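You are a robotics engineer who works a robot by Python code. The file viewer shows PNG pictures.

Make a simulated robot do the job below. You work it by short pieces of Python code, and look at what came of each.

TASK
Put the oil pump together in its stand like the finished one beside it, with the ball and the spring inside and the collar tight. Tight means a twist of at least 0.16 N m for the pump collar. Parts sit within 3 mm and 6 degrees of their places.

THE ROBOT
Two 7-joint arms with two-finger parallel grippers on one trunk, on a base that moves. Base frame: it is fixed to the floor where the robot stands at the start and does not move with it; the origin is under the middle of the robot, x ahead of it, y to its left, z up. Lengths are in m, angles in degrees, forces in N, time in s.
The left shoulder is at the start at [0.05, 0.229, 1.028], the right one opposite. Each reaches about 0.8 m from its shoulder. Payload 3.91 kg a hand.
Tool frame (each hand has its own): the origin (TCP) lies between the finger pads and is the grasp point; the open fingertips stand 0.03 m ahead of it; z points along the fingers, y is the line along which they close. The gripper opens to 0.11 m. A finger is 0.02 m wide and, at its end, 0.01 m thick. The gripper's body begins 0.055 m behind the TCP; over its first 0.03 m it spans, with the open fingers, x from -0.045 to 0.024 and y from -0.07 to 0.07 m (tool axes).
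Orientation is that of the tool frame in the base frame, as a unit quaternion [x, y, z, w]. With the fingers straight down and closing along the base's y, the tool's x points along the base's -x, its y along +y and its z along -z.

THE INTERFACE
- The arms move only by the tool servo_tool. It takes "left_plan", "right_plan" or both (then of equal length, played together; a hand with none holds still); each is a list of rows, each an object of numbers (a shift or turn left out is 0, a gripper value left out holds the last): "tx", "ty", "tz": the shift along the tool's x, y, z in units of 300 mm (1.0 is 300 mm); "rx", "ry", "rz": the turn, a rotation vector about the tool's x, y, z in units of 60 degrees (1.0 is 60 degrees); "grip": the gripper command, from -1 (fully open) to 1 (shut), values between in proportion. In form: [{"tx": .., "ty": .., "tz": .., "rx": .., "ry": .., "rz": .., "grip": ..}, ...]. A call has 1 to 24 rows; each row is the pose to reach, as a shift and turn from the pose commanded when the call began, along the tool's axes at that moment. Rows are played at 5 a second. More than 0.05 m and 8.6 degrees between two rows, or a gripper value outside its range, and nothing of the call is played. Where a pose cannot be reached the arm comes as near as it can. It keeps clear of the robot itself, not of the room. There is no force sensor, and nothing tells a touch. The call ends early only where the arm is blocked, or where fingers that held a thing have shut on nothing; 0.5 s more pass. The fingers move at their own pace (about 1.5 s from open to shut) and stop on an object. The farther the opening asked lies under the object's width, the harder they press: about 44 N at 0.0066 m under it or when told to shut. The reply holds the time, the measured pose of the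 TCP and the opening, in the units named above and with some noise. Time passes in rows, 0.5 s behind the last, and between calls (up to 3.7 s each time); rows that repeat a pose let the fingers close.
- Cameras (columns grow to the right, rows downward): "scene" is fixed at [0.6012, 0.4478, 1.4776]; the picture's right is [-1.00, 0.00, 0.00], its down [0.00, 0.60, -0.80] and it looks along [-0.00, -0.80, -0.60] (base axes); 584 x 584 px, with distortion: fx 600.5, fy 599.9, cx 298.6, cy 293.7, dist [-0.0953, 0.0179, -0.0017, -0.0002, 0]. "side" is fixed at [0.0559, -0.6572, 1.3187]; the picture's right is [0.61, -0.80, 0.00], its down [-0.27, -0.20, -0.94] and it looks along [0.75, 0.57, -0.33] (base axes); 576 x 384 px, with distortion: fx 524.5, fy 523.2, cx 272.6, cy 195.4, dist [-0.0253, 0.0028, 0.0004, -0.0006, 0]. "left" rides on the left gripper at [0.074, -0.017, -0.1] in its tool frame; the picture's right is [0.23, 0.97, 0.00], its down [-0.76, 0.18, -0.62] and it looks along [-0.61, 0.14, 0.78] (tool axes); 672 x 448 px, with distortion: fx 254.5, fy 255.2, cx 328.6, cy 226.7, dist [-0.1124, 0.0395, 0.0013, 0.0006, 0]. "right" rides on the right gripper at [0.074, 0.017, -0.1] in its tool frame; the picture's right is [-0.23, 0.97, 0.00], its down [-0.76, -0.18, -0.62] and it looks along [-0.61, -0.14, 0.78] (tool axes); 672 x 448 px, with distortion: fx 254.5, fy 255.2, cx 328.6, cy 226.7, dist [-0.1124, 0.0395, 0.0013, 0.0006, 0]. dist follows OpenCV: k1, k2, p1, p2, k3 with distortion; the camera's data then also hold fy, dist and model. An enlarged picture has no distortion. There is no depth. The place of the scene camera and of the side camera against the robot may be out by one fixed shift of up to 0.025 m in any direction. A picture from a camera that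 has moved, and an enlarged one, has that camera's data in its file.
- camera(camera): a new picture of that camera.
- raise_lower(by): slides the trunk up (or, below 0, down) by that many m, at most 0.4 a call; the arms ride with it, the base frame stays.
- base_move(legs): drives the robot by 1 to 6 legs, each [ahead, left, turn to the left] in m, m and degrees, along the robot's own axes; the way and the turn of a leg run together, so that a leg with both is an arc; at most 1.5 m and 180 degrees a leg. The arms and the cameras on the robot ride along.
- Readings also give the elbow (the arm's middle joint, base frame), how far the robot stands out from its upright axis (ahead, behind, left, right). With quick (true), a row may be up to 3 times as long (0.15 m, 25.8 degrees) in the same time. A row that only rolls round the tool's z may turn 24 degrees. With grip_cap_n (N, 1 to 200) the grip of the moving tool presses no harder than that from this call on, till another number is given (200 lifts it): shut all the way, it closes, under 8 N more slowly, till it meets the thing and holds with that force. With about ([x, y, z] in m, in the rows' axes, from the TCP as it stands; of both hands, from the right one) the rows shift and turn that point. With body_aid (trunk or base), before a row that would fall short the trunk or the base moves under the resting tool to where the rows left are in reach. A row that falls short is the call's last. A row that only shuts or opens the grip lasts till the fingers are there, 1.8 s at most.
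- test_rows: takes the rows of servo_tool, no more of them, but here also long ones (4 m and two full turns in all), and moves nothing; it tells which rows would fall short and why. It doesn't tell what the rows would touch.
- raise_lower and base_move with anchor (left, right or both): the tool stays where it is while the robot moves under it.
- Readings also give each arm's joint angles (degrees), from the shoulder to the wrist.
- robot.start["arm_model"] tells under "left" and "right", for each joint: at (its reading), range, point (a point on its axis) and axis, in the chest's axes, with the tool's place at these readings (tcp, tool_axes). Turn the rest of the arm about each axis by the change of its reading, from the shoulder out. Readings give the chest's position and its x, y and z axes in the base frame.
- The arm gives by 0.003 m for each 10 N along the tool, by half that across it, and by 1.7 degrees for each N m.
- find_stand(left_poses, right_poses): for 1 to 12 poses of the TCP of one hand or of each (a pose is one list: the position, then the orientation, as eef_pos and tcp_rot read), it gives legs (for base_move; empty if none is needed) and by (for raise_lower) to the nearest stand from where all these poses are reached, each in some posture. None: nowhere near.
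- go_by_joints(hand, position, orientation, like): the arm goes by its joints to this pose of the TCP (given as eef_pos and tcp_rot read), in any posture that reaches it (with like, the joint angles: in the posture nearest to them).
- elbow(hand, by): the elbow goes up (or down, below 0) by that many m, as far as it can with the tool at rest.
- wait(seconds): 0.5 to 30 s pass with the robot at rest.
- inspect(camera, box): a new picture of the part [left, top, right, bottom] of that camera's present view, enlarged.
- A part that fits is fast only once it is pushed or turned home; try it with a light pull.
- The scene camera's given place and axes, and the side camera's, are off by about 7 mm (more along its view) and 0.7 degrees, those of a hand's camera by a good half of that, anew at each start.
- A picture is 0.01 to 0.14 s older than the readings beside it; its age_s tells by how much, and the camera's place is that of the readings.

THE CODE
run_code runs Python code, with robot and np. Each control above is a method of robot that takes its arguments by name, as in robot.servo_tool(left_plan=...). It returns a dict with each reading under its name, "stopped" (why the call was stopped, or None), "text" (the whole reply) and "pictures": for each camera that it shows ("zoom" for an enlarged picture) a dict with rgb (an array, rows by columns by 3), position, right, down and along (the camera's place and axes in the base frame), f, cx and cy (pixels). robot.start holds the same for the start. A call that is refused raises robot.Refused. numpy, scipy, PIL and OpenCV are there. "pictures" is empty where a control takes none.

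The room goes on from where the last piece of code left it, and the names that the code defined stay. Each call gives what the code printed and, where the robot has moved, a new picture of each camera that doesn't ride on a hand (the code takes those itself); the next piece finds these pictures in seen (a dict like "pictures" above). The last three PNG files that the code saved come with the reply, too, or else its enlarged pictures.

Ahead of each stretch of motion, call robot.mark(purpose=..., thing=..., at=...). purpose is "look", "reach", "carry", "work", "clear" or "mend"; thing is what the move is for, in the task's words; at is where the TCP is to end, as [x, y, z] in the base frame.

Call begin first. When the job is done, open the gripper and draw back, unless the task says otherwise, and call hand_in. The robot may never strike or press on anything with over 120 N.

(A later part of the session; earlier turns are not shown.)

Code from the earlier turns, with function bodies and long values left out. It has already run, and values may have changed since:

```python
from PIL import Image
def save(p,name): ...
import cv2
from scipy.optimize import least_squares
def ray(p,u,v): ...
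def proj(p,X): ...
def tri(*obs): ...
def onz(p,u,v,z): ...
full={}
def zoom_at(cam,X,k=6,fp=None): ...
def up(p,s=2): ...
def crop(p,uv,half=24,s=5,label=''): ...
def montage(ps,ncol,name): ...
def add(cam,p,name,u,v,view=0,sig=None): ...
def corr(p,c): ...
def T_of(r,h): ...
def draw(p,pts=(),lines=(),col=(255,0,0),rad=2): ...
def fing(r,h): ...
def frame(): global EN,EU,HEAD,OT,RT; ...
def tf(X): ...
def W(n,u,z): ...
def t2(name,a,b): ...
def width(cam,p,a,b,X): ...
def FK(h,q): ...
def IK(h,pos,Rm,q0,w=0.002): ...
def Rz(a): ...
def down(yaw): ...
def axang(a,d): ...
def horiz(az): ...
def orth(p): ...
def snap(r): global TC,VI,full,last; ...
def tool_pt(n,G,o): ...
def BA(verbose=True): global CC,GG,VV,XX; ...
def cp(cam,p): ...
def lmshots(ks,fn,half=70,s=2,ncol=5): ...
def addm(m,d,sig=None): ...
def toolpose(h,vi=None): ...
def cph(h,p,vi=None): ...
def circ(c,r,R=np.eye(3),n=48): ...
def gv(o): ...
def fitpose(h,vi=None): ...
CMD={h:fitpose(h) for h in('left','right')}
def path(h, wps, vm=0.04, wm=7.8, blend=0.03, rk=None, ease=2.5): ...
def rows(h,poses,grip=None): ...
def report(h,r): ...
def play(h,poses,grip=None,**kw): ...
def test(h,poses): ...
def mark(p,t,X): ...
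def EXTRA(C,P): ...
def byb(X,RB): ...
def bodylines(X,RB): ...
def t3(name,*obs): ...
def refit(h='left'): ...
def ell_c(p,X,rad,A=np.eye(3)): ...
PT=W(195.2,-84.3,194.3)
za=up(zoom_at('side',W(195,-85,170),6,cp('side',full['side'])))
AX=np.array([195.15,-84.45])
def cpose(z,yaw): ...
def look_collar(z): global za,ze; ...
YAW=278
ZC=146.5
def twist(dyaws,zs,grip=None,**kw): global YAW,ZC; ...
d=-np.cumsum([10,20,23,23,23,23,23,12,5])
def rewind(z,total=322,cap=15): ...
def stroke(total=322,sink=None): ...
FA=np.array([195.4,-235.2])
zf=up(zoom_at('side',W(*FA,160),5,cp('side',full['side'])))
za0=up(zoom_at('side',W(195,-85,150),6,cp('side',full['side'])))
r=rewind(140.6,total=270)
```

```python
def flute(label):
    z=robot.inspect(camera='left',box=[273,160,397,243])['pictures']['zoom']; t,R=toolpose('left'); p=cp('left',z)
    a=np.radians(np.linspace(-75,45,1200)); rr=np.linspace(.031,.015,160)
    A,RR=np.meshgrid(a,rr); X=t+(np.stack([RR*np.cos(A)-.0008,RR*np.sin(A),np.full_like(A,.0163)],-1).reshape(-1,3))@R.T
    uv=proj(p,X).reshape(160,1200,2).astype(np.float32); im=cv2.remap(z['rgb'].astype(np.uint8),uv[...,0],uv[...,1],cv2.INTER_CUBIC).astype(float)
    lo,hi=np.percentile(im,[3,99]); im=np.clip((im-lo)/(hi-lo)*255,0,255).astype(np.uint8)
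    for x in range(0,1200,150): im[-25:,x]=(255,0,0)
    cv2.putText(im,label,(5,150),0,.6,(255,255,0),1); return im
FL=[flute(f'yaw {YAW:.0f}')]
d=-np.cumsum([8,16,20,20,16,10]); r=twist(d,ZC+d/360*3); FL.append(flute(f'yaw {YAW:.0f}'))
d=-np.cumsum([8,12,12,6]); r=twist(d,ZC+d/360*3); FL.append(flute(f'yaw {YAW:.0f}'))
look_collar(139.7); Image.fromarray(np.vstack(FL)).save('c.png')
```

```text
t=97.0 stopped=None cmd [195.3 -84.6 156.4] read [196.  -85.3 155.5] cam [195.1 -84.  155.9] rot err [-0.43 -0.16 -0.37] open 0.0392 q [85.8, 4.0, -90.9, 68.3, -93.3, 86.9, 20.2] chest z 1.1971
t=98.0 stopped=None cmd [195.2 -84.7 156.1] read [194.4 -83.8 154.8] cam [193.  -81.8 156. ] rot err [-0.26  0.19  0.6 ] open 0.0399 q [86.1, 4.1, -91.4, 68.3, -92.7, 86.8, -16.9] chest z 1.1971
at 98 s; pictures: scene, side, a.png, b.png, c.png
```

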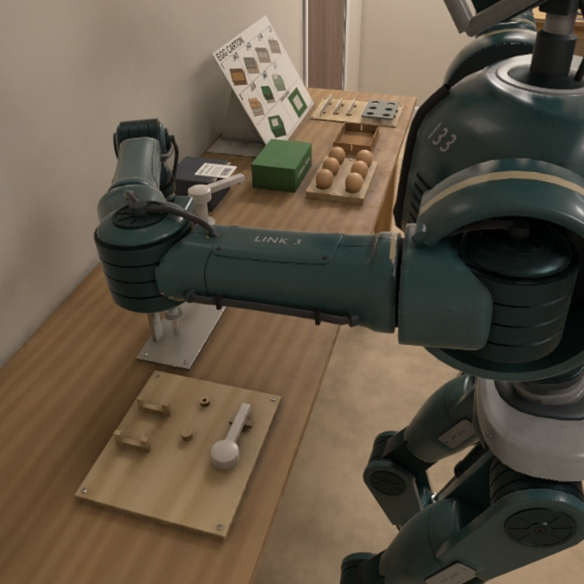

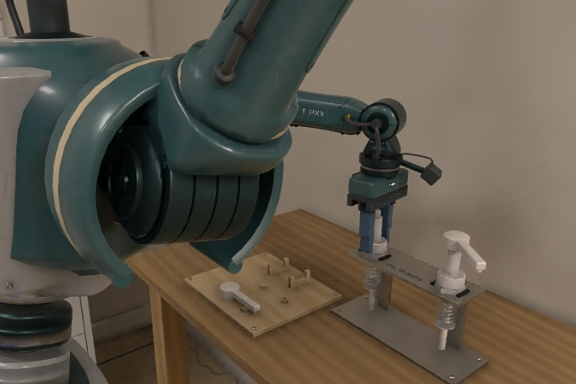

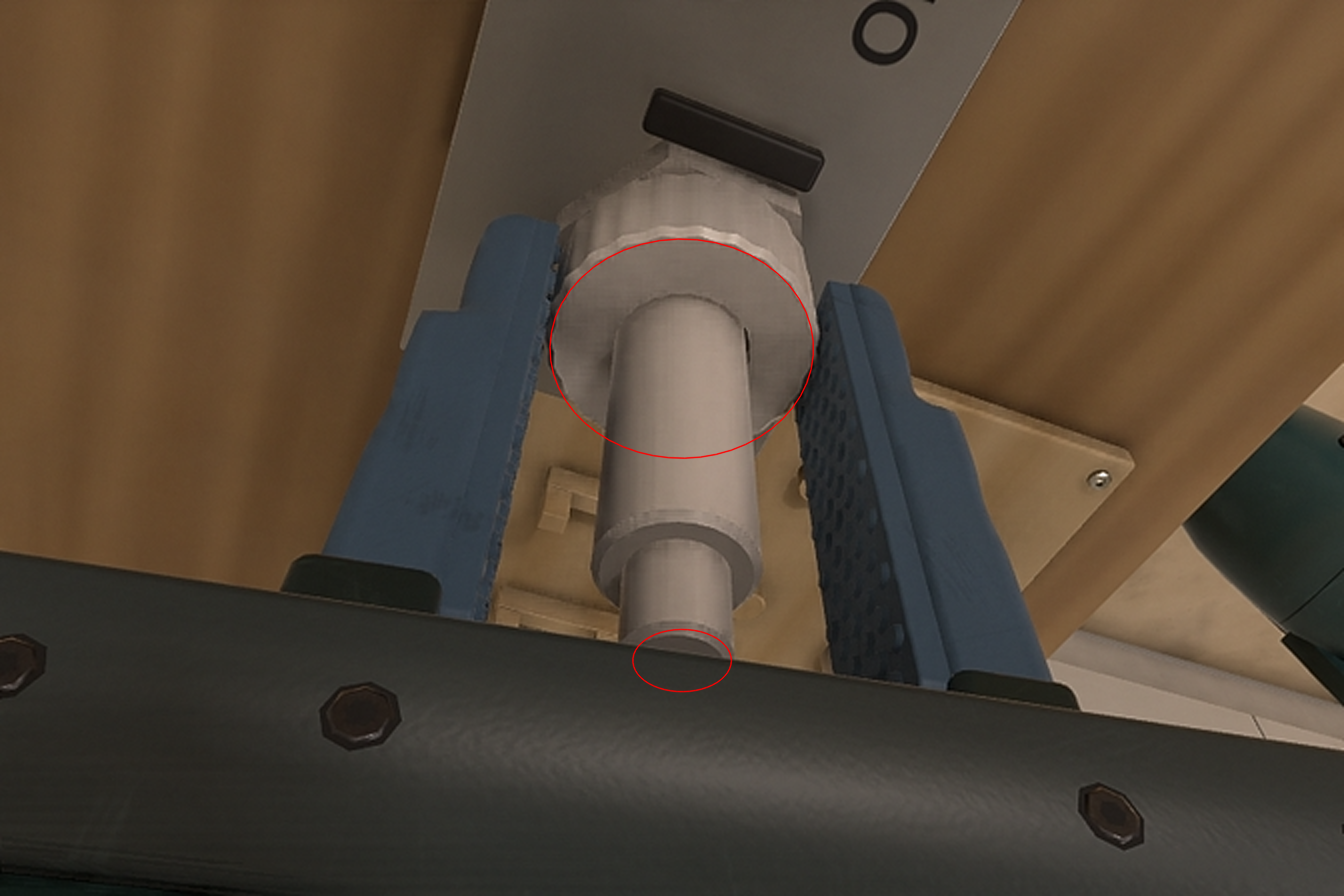

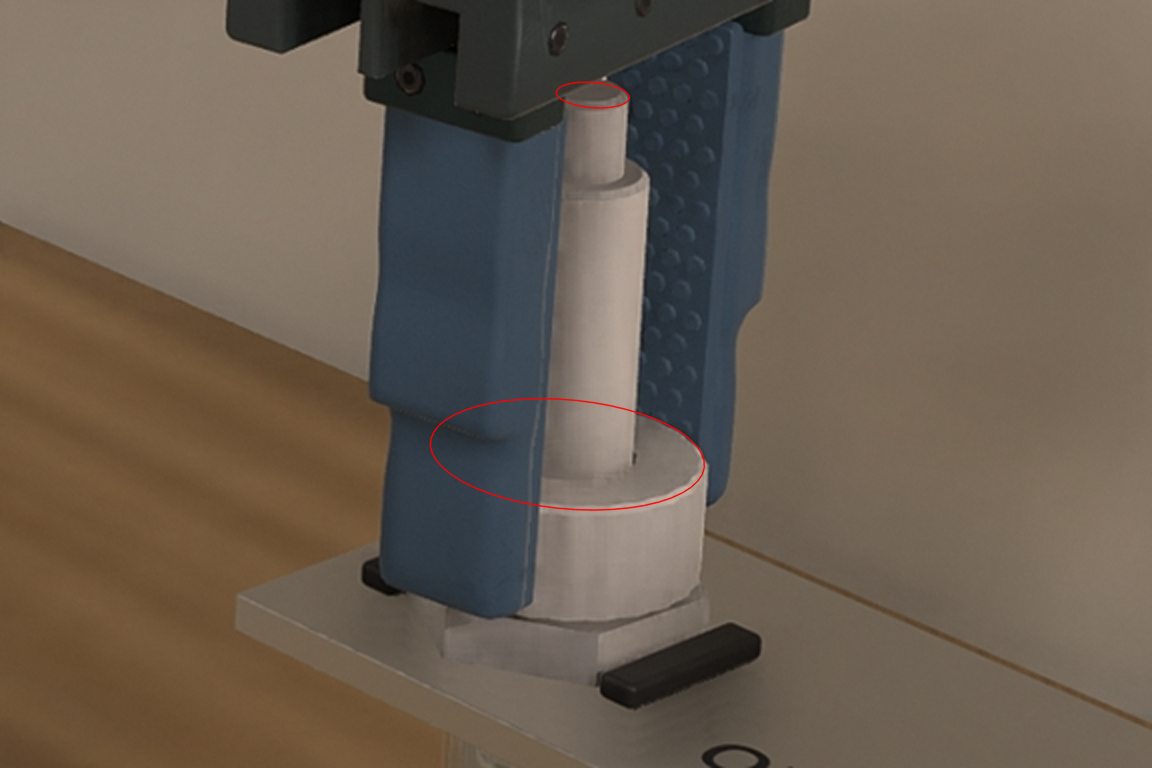

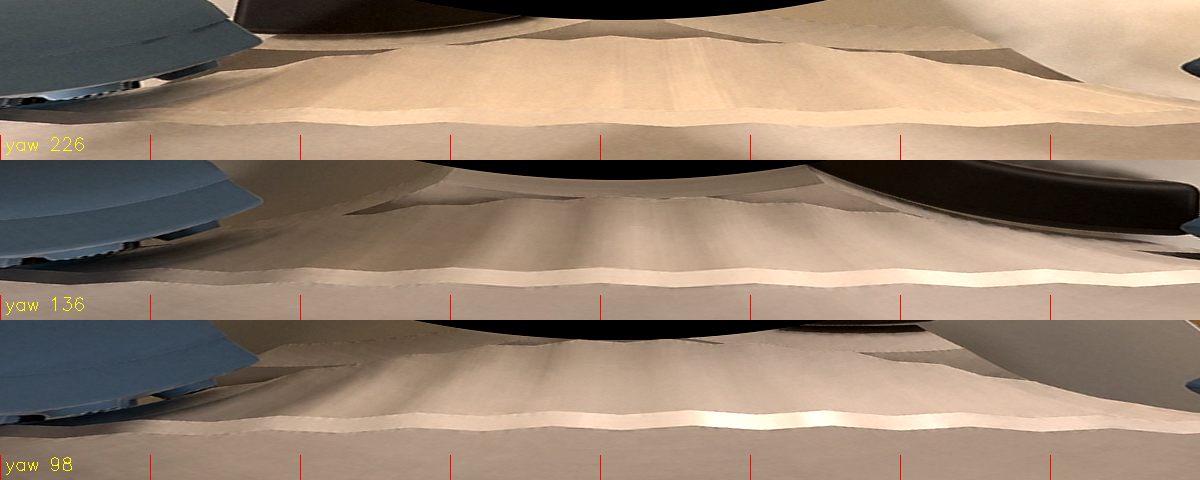

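```python
zA=za
r=twist(np.array([-4.,-7.]),np.array([ZC,ZC])); FL.append(flute(f'yaw {YAW:.0f}'))
look_collar(139.7); Image.fromarray(np.vstack(FL)).save('c.png')
Lt=full['left']
```

```text
t=98.8 stopped=None cmd [195.2 -84.7 156.1] read [194.6 -84.  154.7] cam [195.4 -84.3 156.3] rot err [-0.19  0.    0.26] open 0.0393 q [86.2, 4.1, -91.6, 68.4, -92.8, 86.7, -24.1] chest z 1.1971
at 99 s; pictures: scene, side, a.png, b.png, c.png
```

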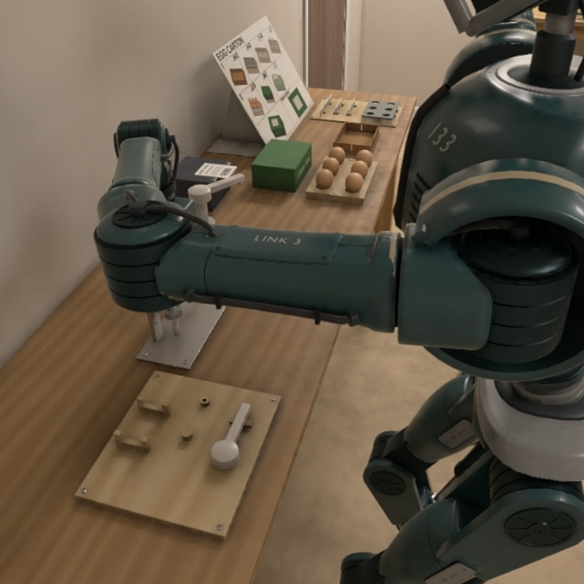

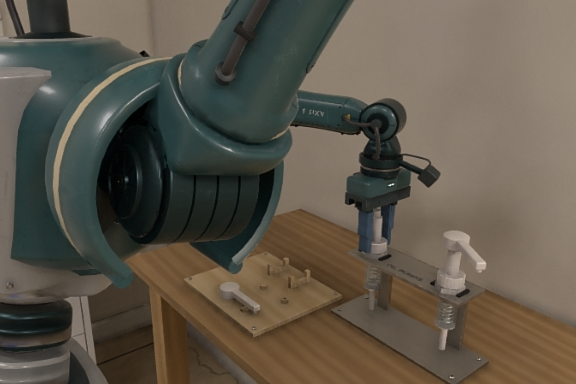

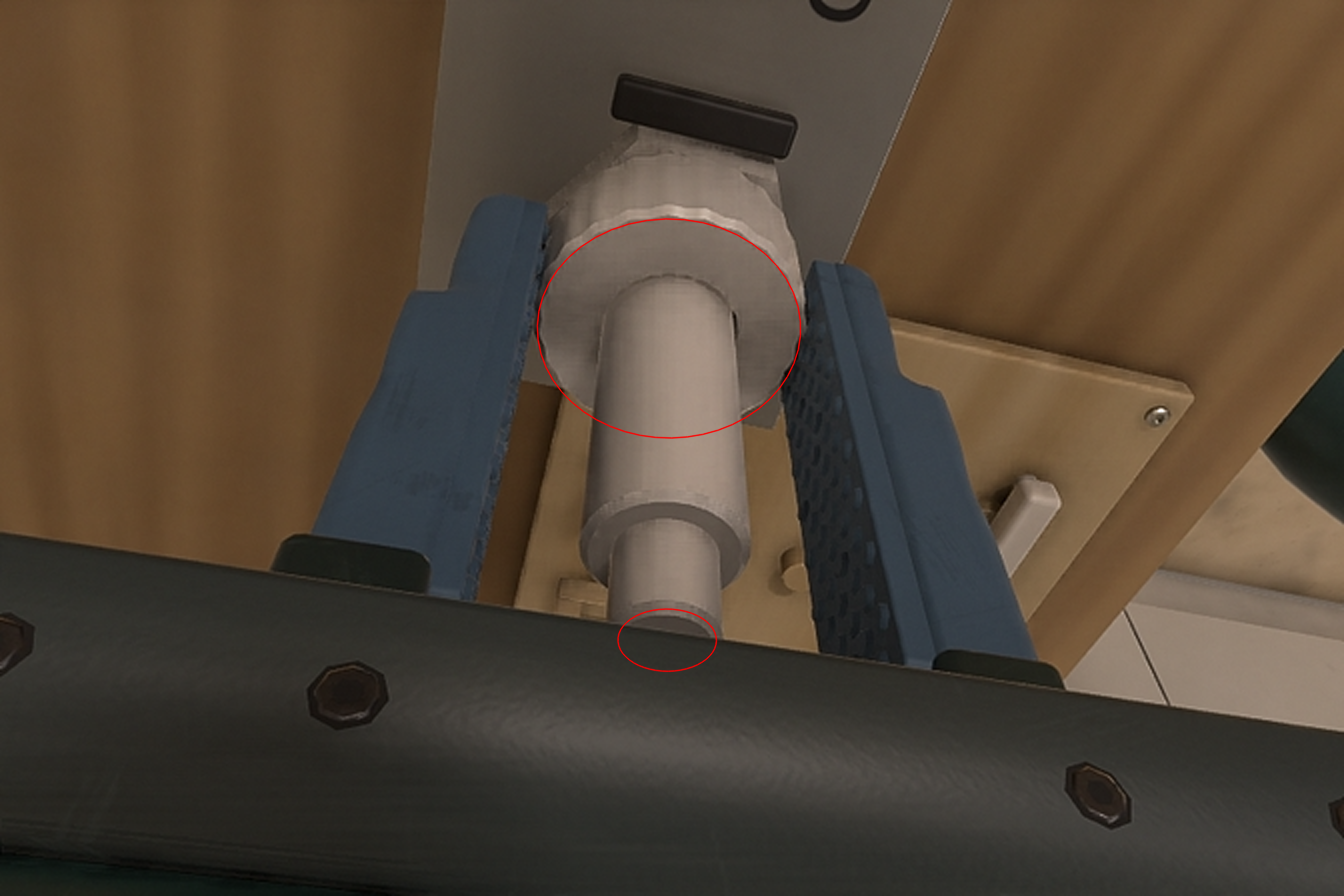

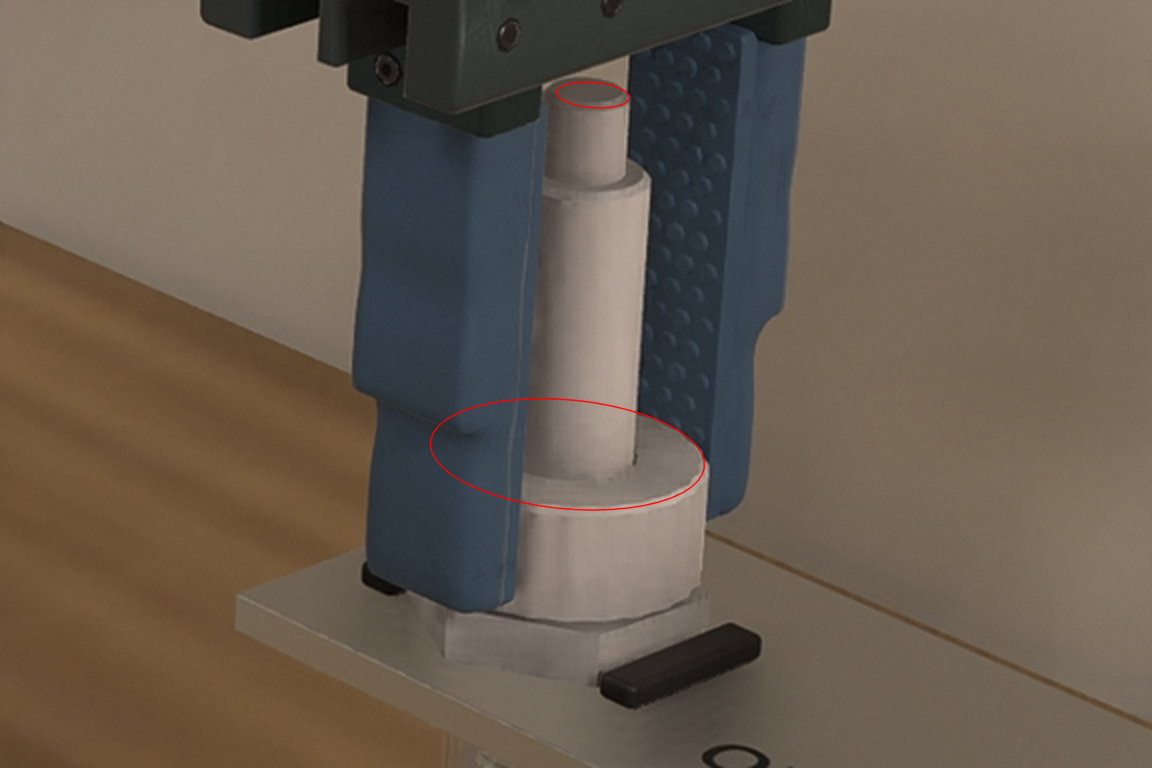

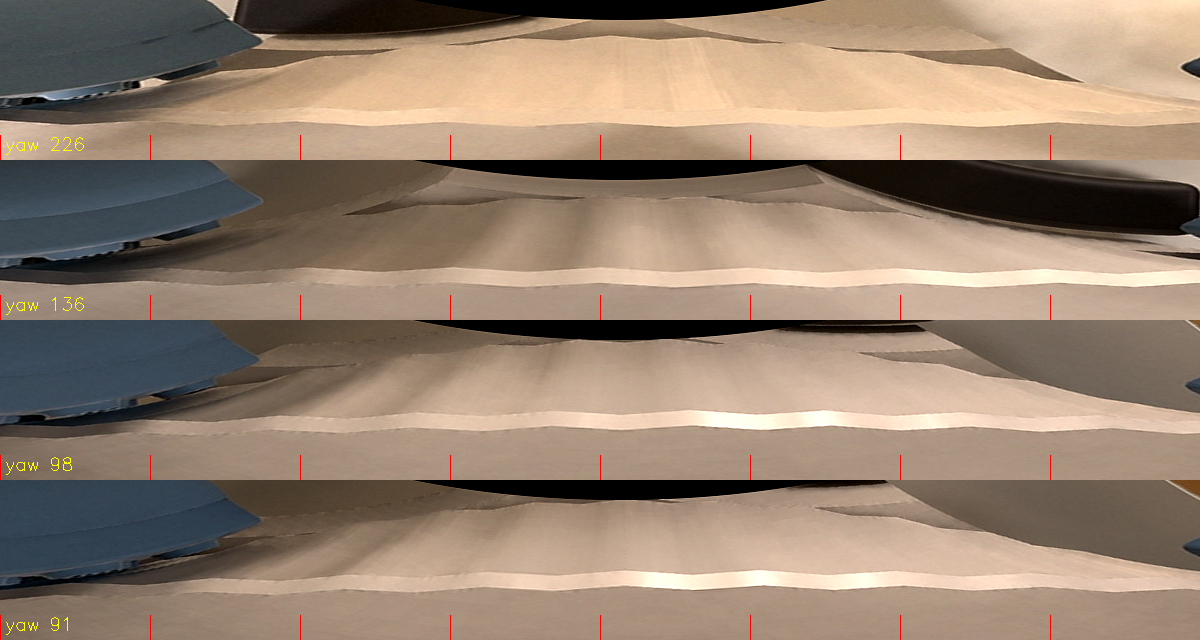

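```python
bx=[430,190,542,265]
A_=robot.inspect(camera='left',box=bx)['pictures']['zoom']; B1=robot.camera(camera='left')['pictures']['left']; tA,RA=toolpose('left')
mark('clear','collar',CMD['left'][0])
r=twist(np.array([0.]),np.array([ZC]),gv(52))
B_=robot.inspect(camera='left',box=bx)['pictures']['zoom']
ga,gb=[cv2.cvtColor(p['rgb'].astype(np.uint8),cv2.COLOR_RGB2GRAY).astype(np.float32) for p in(A_,B_)]
u,v=proj(cp('left',A_),XX['T2']).round().astype(int); print(u,v)
res=cv2.matchTemplate(gb,ga[v-30:v+30,u-30:u+30],cv2.TM_CCOEFF_NORMED); y,x=np.unravel_index(res.argmax(),res.shape); print('shift px',x+30-u,y+30-v,res.max())
print('px per deg of yaw',proj(cp('left',A_),tA+Rz(1)@(XX['T2']-tA))-proj(cp('left',A_),XX['T2']))
zr=up(zoom_at('right',W(175,-265,195),6,cp('right',full['right']))); save(zr,'a.png')
zh=up(zoom_at('scene',W(30,85,10),6,cp('scene',full['scene'])),1.6); HD=W(29.9,120,13.6); save(draw(cp('scene',zh),lines=[circ(HD,.0185)]),'b.png')
zh2=up(zoom_at('side',W(30,85,10),6,cp('side',full['side']))); save(draw(cp('side',zh2),lines=[circ(HD,.0185),circ(HD-[0,0,.016],.0185)]),'c.png')
```

```text
t=99.4 stopped=None cmd [195.2 -84.7 156.1] read [194.7 -83.7 154.7] cam [195.2 -83.9 155. ] rot err [-0.28  0.01 -0.29] open 0.0526 q [86.2, 4.1, -91.6, 68.4, -92.8, 86.7, -24.6] chest z 1.1971
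151 239
shift px 7 -5 0.94867676
px per deg of yaw [13.3116 -9.5787]
at 99 s; pictures: scene, side, a.png, b.png, c.png
```

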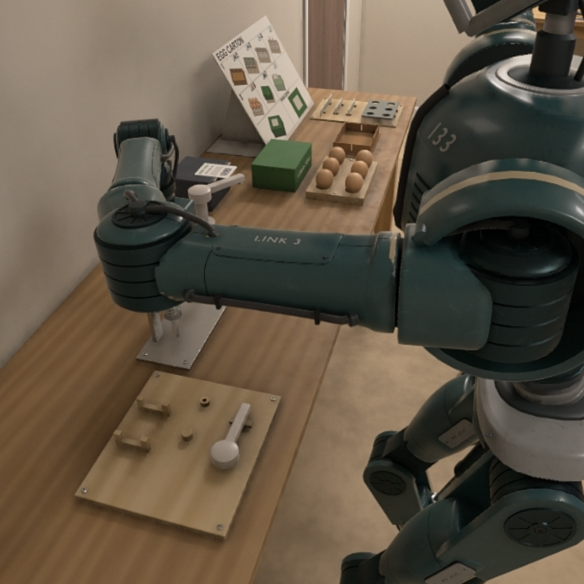

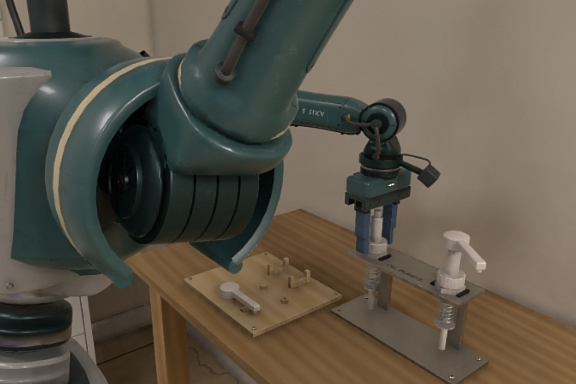

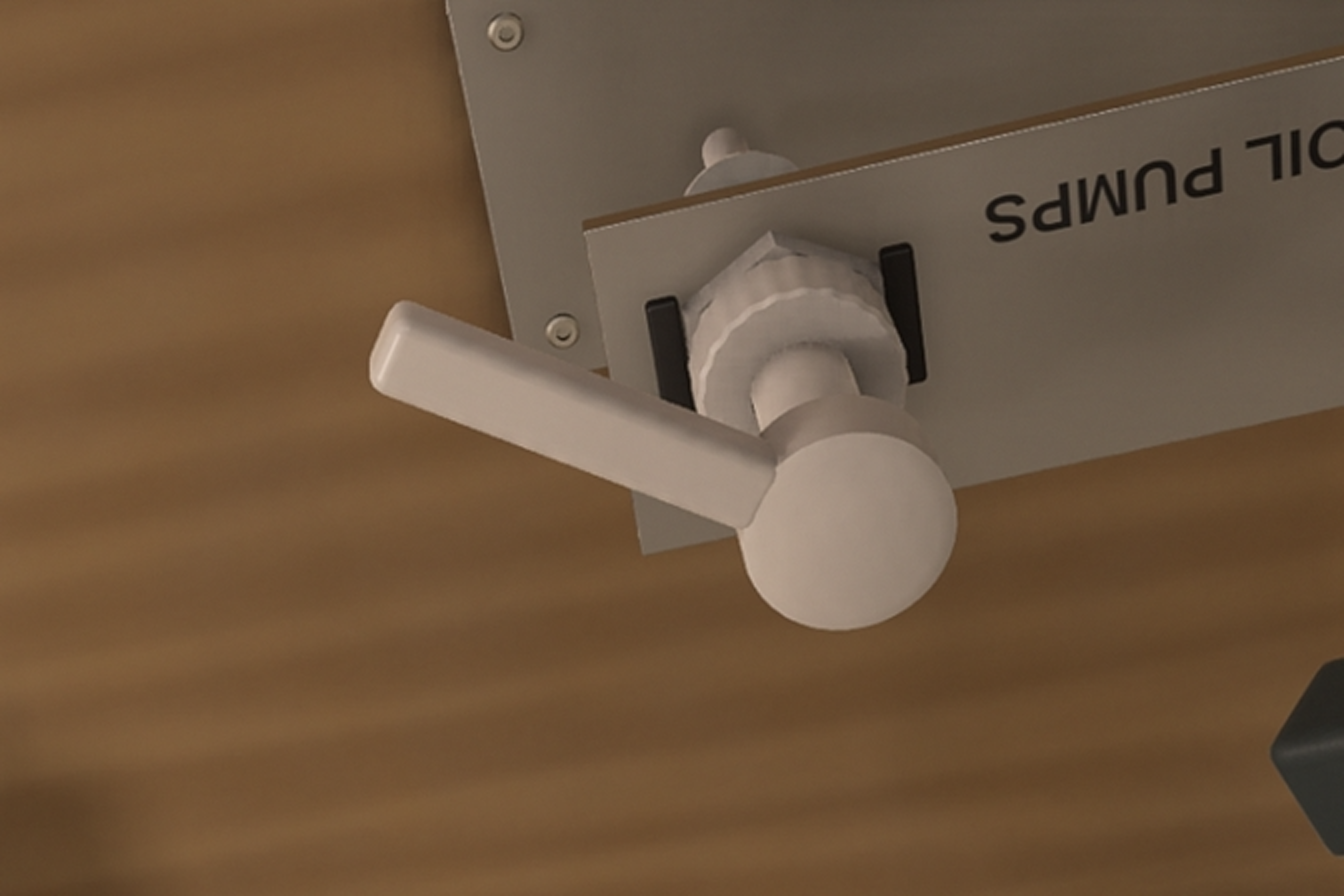

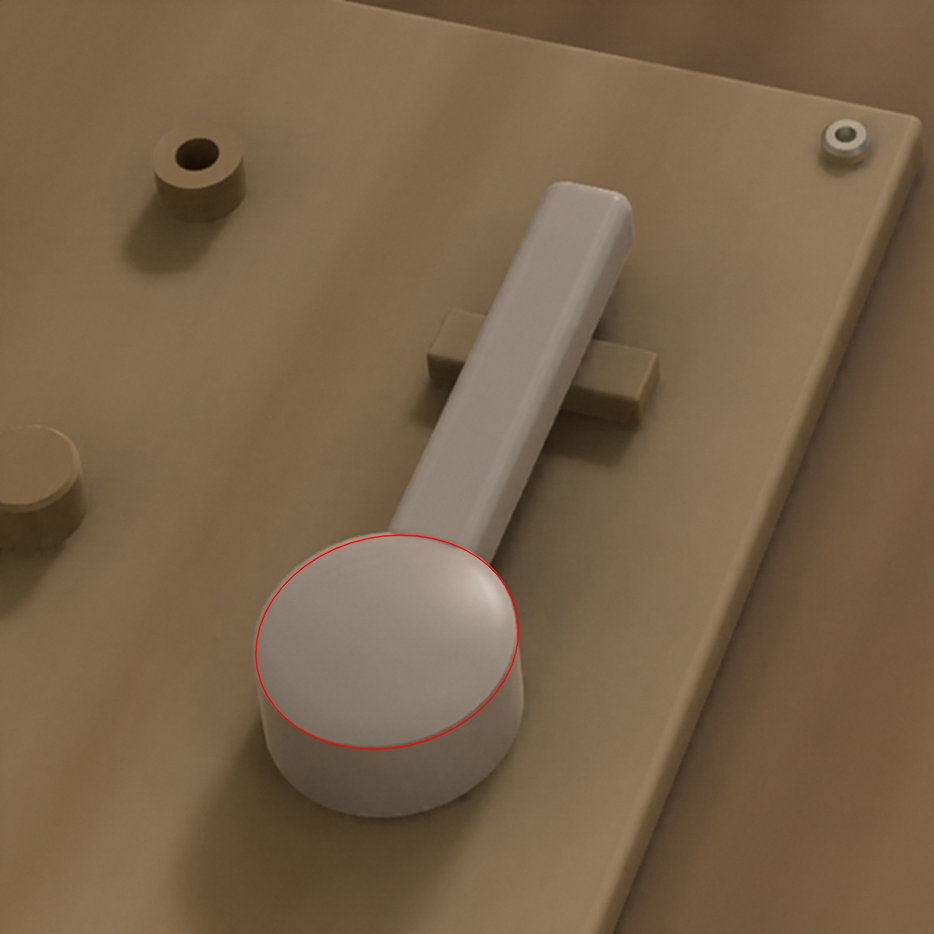

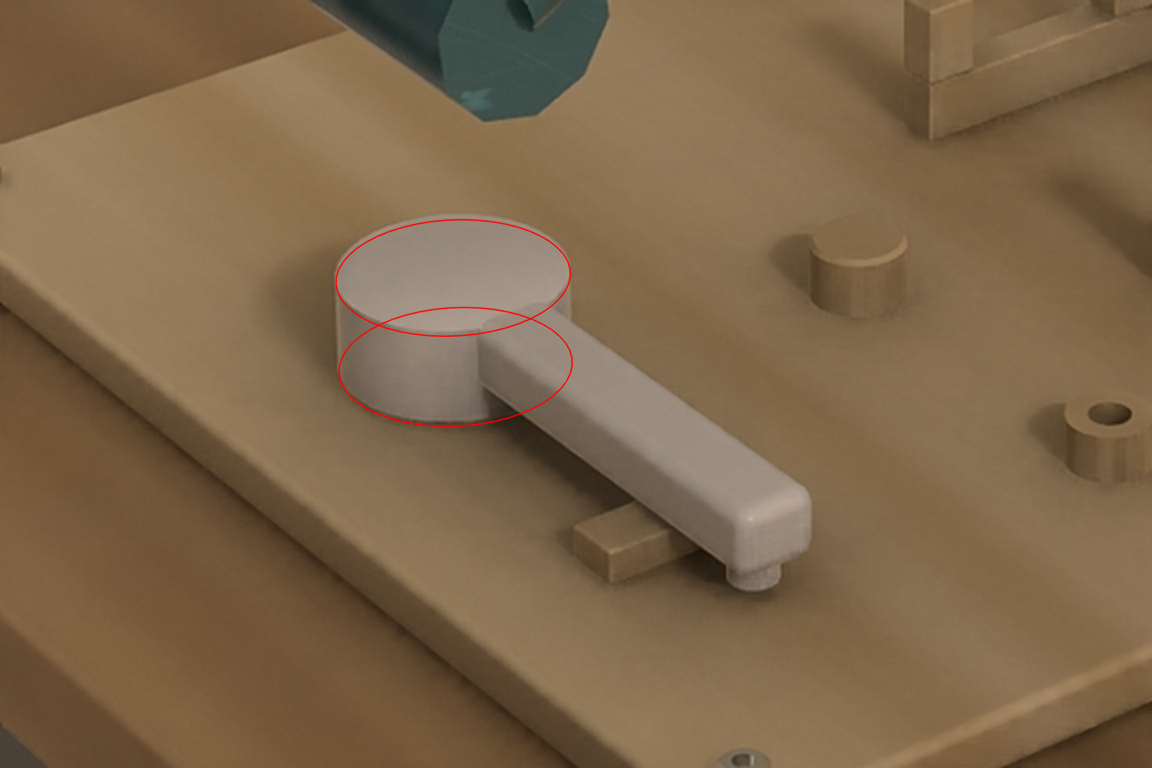

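```python
pr=cp('right',zr); a=tf(onz(pr,850,531,W(0,0,200.3)[2])); b_=tf(onz(pr,391,353,W(0,0,200.3)[2])); AF=np.degrees(np.arctan2(*(b_-a)[[1,0]])); print(a,b_,AF)
ph=cp('scene',zh); a=tf(onz(ph,386,638,W(0,0,14.4)[2])); b_=tf(onz(ph,589,186,W(0,0,14.4)[2])); AH=np.degrees(np.arctan2(*(b_-a)[[1,0]])); print(a,b_,AH)
HD=W(30,120.1,14.4); RH=down(90); p0=tf(CMD['left'][0])
mark('reach','pump head',W(30,120.1,32))
ps=path('left',[(W(p0[0],p0[1],255),RH),(W(45,100,190),RH),(W(30,120.1,90),RH),(W(30,120.1,38),RH)],blend=[.018,.06,.02],ease=3.5)
ps+=[(W(30,120.1,z),RH) for z in(34,32.5)]
r=play('left',ps)
zd=up(zoom_at('left',HD,2,cp('left',full['left']))); t,R=toolpose('left'); save(draw(cp('left',zd),lines=[circ(t+R@[0,0,.0175],.0185)],pts=[XX['T1'],XX['T4'],XX['T2']],rad=8),'a.png')
za=up(zoom_at('side',W(195,-85,170),6,cp('side',full['side']))); save(draw(cp('side',za),lines=[circ(PT,.005),circ(W(*AX,139.7),.0192)]),'b.png')
zs=up(zoom_at('scene',W(195,-85,170),6,cp('scene',full['scene'])),1.6); save(draw(cp('scene',zs),lines=[circ(PT,.005),circ(W(*AX,139.7),.0192)]),'c.png')
```

```text
[ 194.1 -235.9  200.3] [ 144.4 -306.5  200.3] -125.14424318477487
[ 29.9 120.3  14.4] [30.5 32.9 14.4] -89.6066713080636
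t=102.9 stopped=None cmd [ 30.  120.1  32.5] read [ 29.8 119.3  46.1] cam [ 29.  120.3  44.9] rot err [-0.19 -1.59 -0.21] open 0.0518 q [70.4, 49.5, -99.2, 122.2, -115.5, 76.5, -13.2] chest z 1.1973
at 103 s; pictures: scene, side, a.png, b.png, c.png
```

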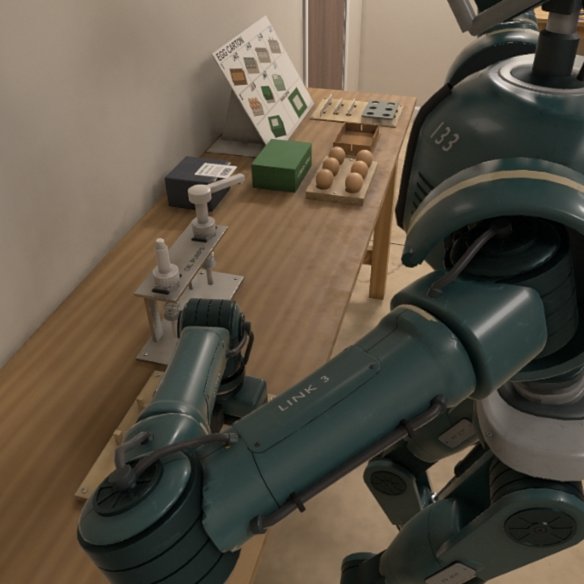

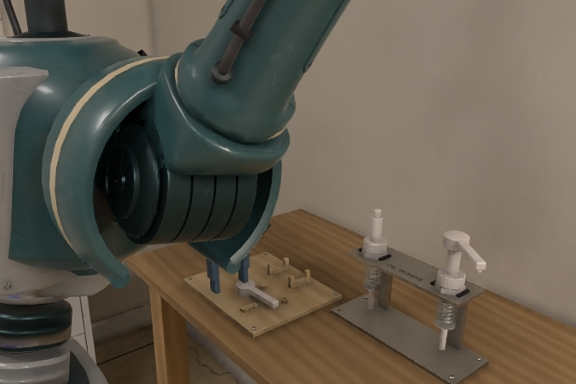

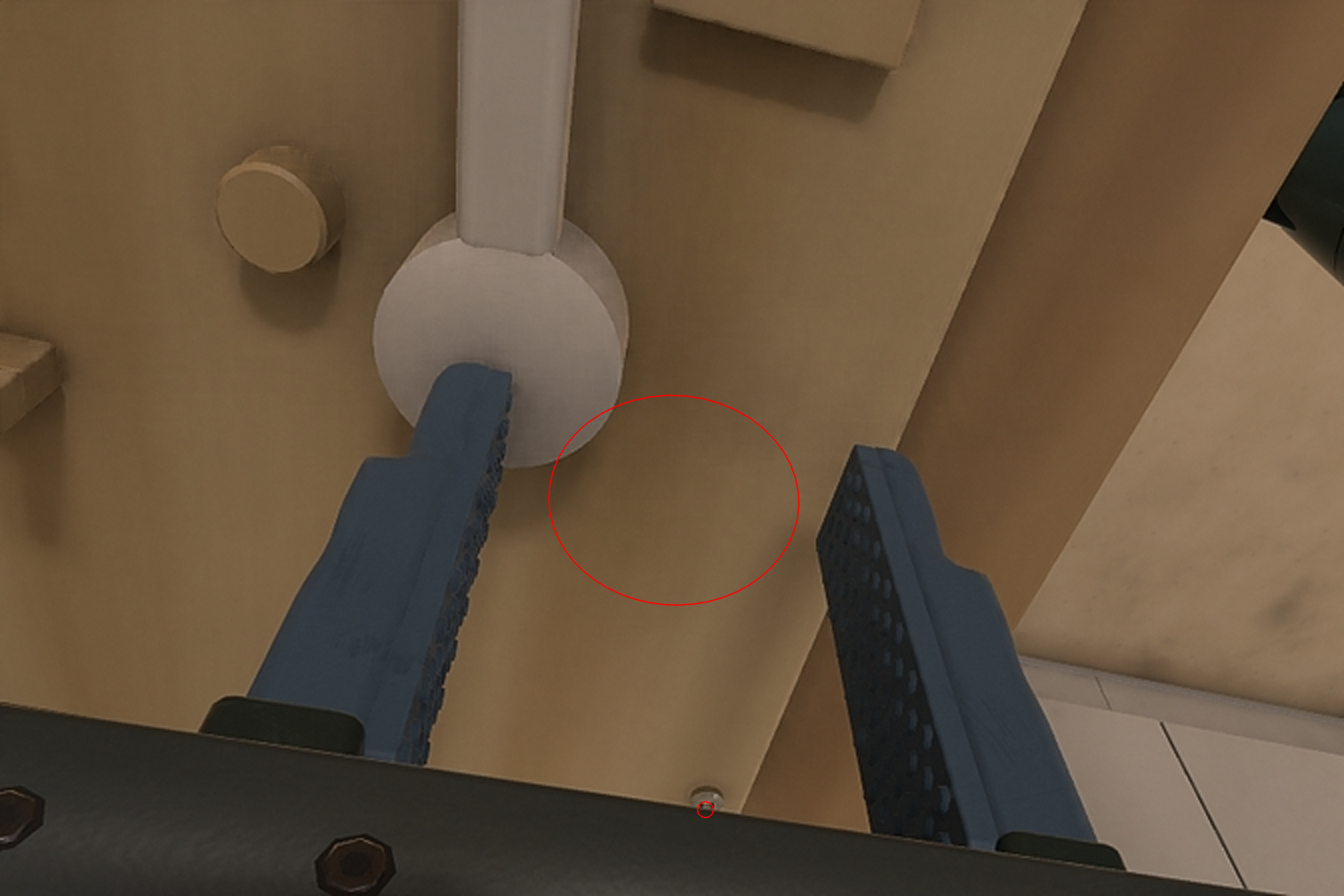

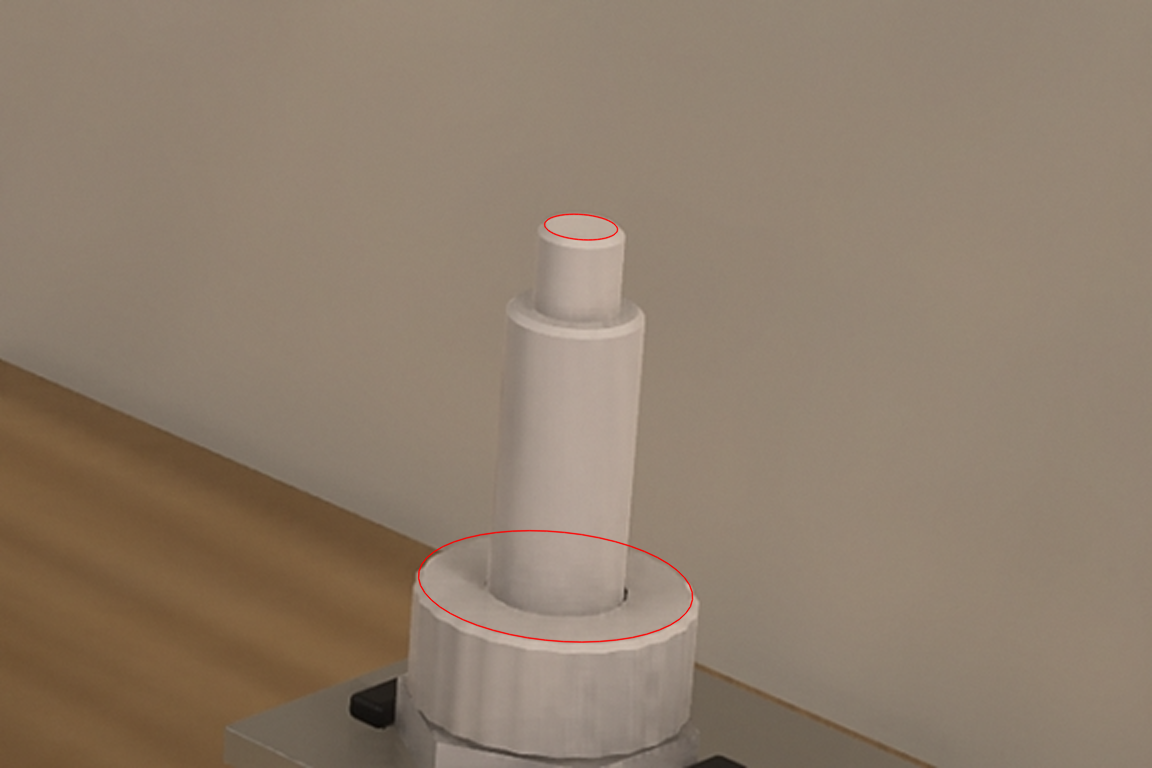

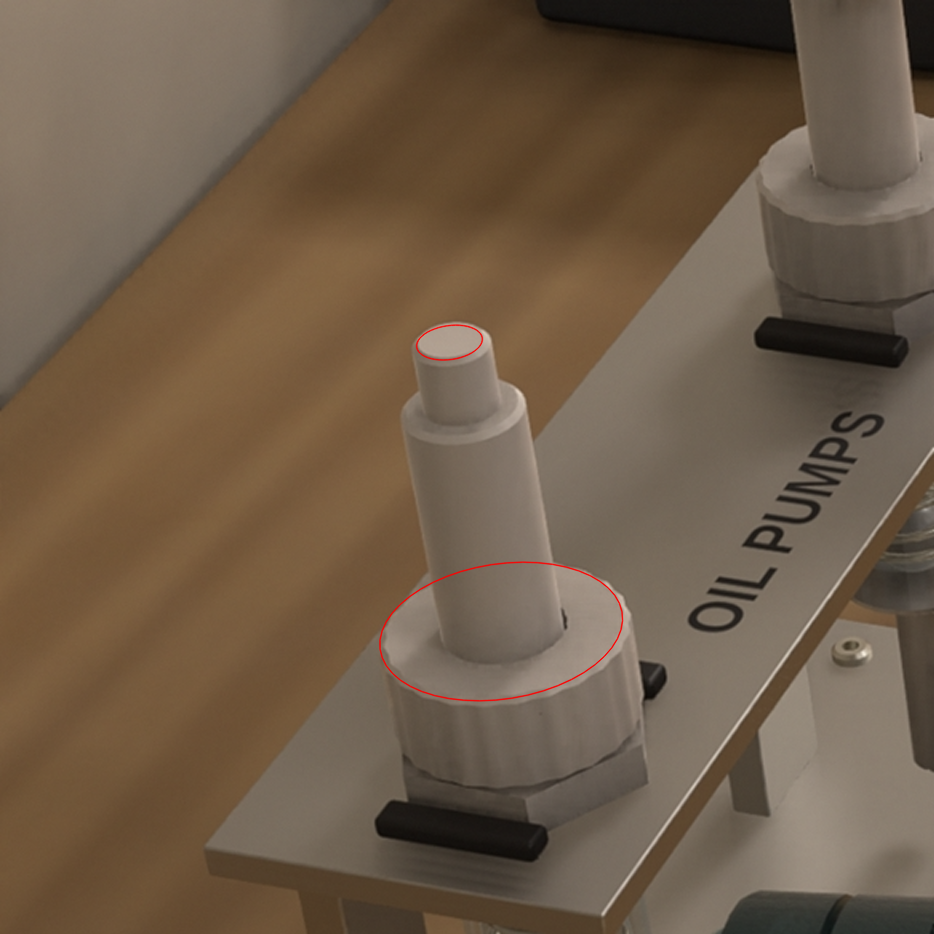

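```python
mark('mend','pump head',W(30,120.1,68))
r=play('left',[(W(30,120.1,z),RH) for z in(42,52,62,68)])
H2=W(60,103,14)
zd=up(zoom_at('left',W(55,90,14),2,cp('left',full['left']))); save(zd,'a.png')
zh2=up(zoom_at('side',W(60,70,10),6,cp('side',full['side']))); save(zh2,'b.png')
save(up(full['left']),'c.png')
```

```text
t=104.2 stopped=None cmd [ 30.  120.1  68. ] read [ 30.8 120.3  66.1] cam [ 29.7 121.2  66.8] rot err [-0.23  0.18 -0.12] open 0.0523 q [73.4, 50.0, -98.1, 123.6, -110.6, 78.8, -13.6] chest z 1.1973
at 104 s; pictures: scene, side, a.png, b.png, c.png
```

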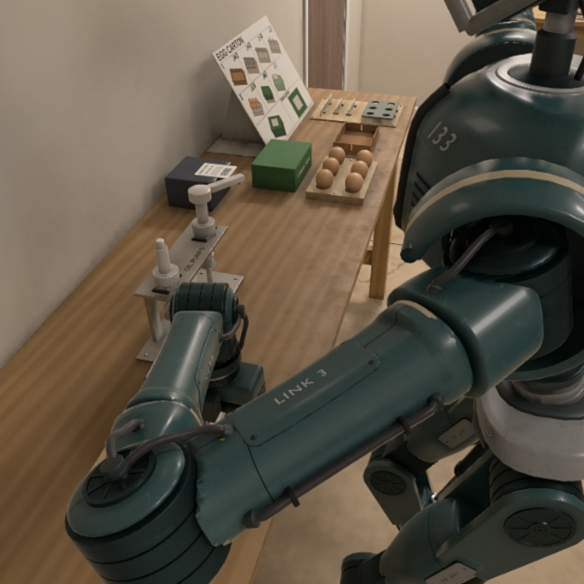

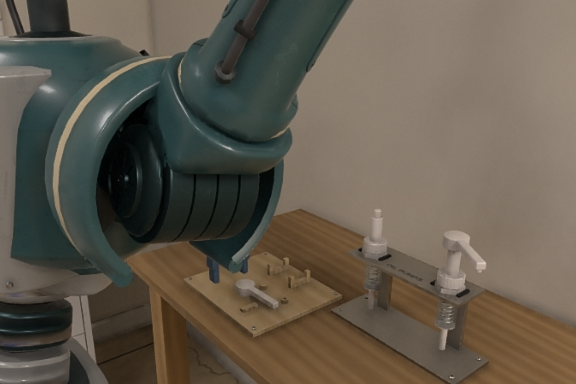

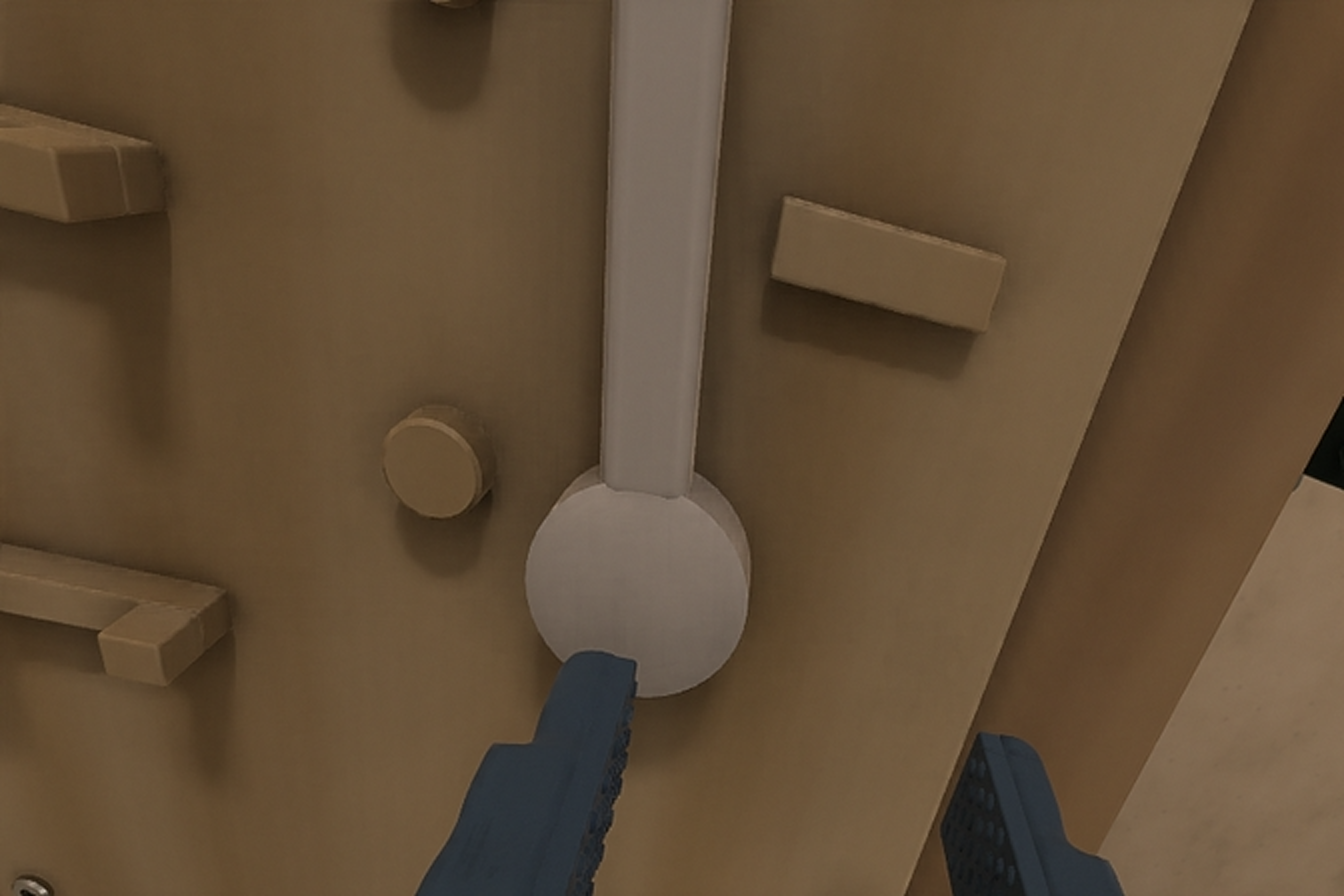

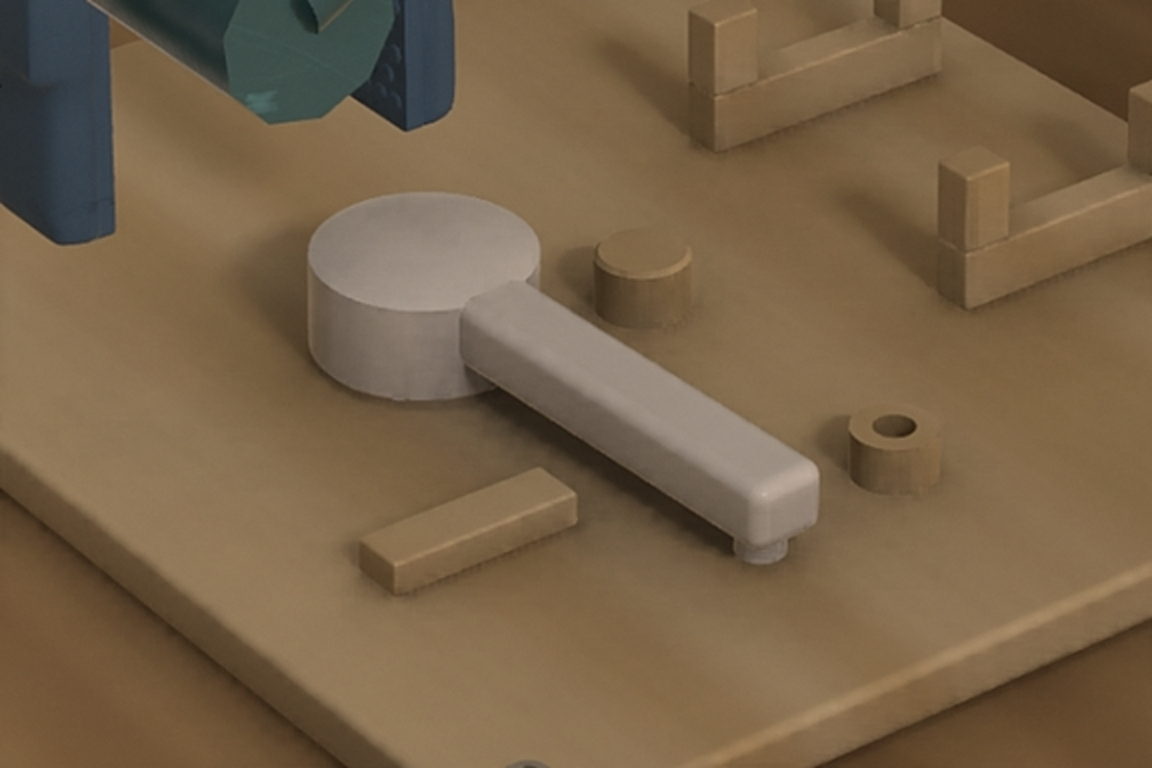

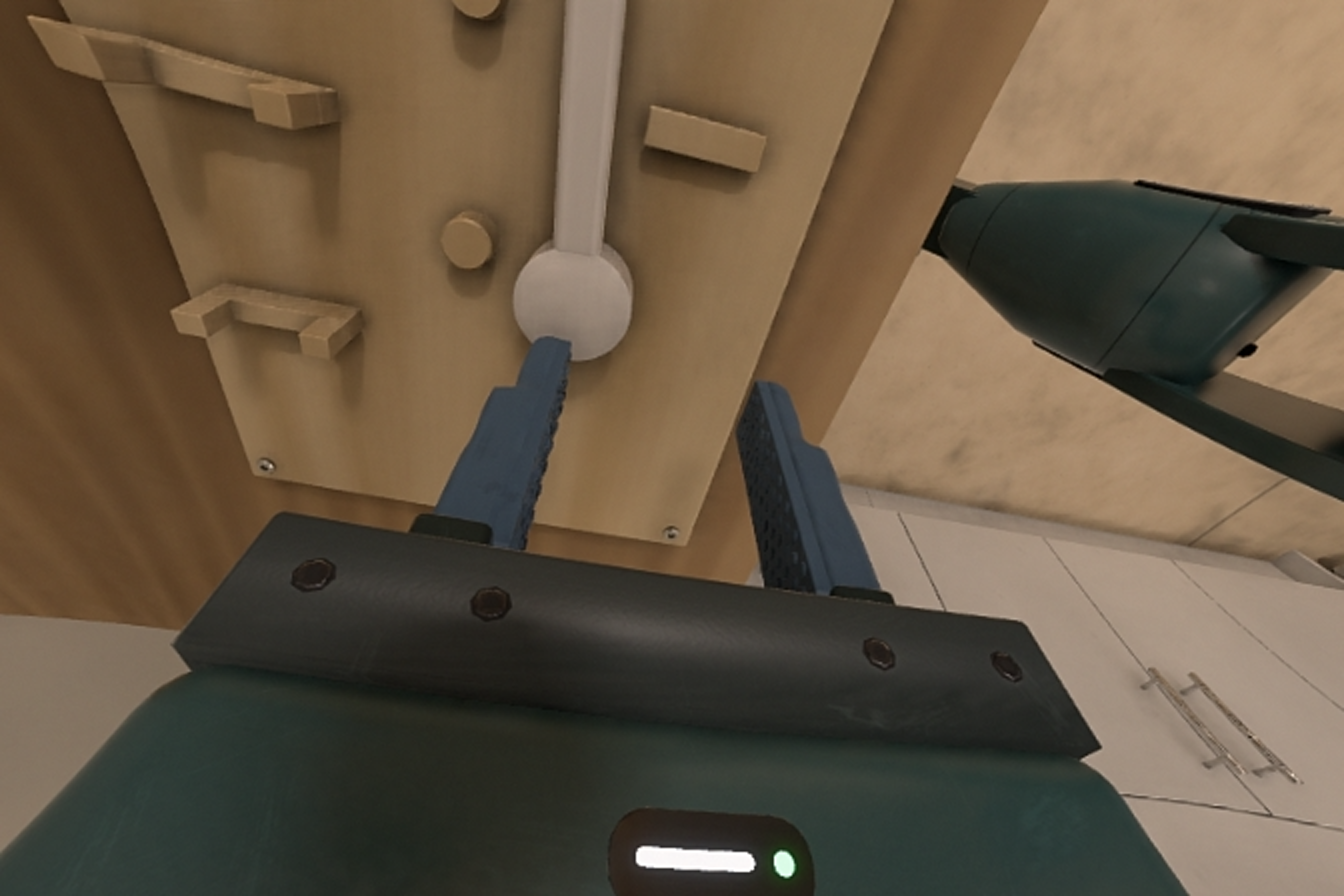

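```python
fu=up(full['left']); add('left',fu,'T1',671,534,view=VI,sig=.0004); add('left',fu,'T4',265.5,467,view=VI,sig=.0004)
t,R=refit()
pl_=cph('left',zd); psd=cp('side',zh2)
def ext(p,X,rad):
    uv=proj(p,np.array(circ(X,rad,np.eye(3),200))); return np.r_[uv.min(0),uv.max(0)]
def f(x):
    X=W(*x[:3]); a=ext(pl_,X,x[3]/1000); b=ext(psd,X,x[3]/1000)
    return np.r_[a[[0,2,3]]-[526,747,697],b-[307,192,541,311]]
s=least_squares(f,[60,108,14.4,18.5]); print(s.x,s.fun); h=s.x; HD=W(*h[:3])
e1=tf(onz(pl_,672,0,W(0,0,11)[2])); e2=tf(onz(pl_,647,470,W(0,0,11)[2])); AH=np.degrees(np.arctan2(*(e1-e2)[[1,0]])); print(e1,e2,AH)
peg=tf(t3('peg',('left',zd,433,468),('side',zh2,643,252)))
RH=down(117); print('peg in tool',RH.T@(W(*peg)-HD)*1000)
```

```text
cost 213.1 381 head -15.4 G [ 23.8 -64.3  46.   25.2   9.6   1.1  30.1   5.5  16.5 -48.8]
hole [ 0.817  -0.2944  0.925 ] [0.3 0.3 0.4] [195.4 -85.1 113.1]
fit [ 29.1 121.   67.6] cmd [ 30.  120.1  68. ] rot [-0.2   0.19 -0.14]
[ 59.2398 110.8516  14.5918  18.7508] [-2.14    0.5035 -2.2215 -1.758   1.4866 -0.8714 -1.9338]
[64.1 35.9 11. ] [60.3 91.4 11. ] -86.08315872172065
peg [94.8 99.9  7.1] [0.0001, 0.0001]
peg in tool [ 25.9019 -26.7125   7.4918]
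at 104 s; pictures: none, as the robot has not moved
```

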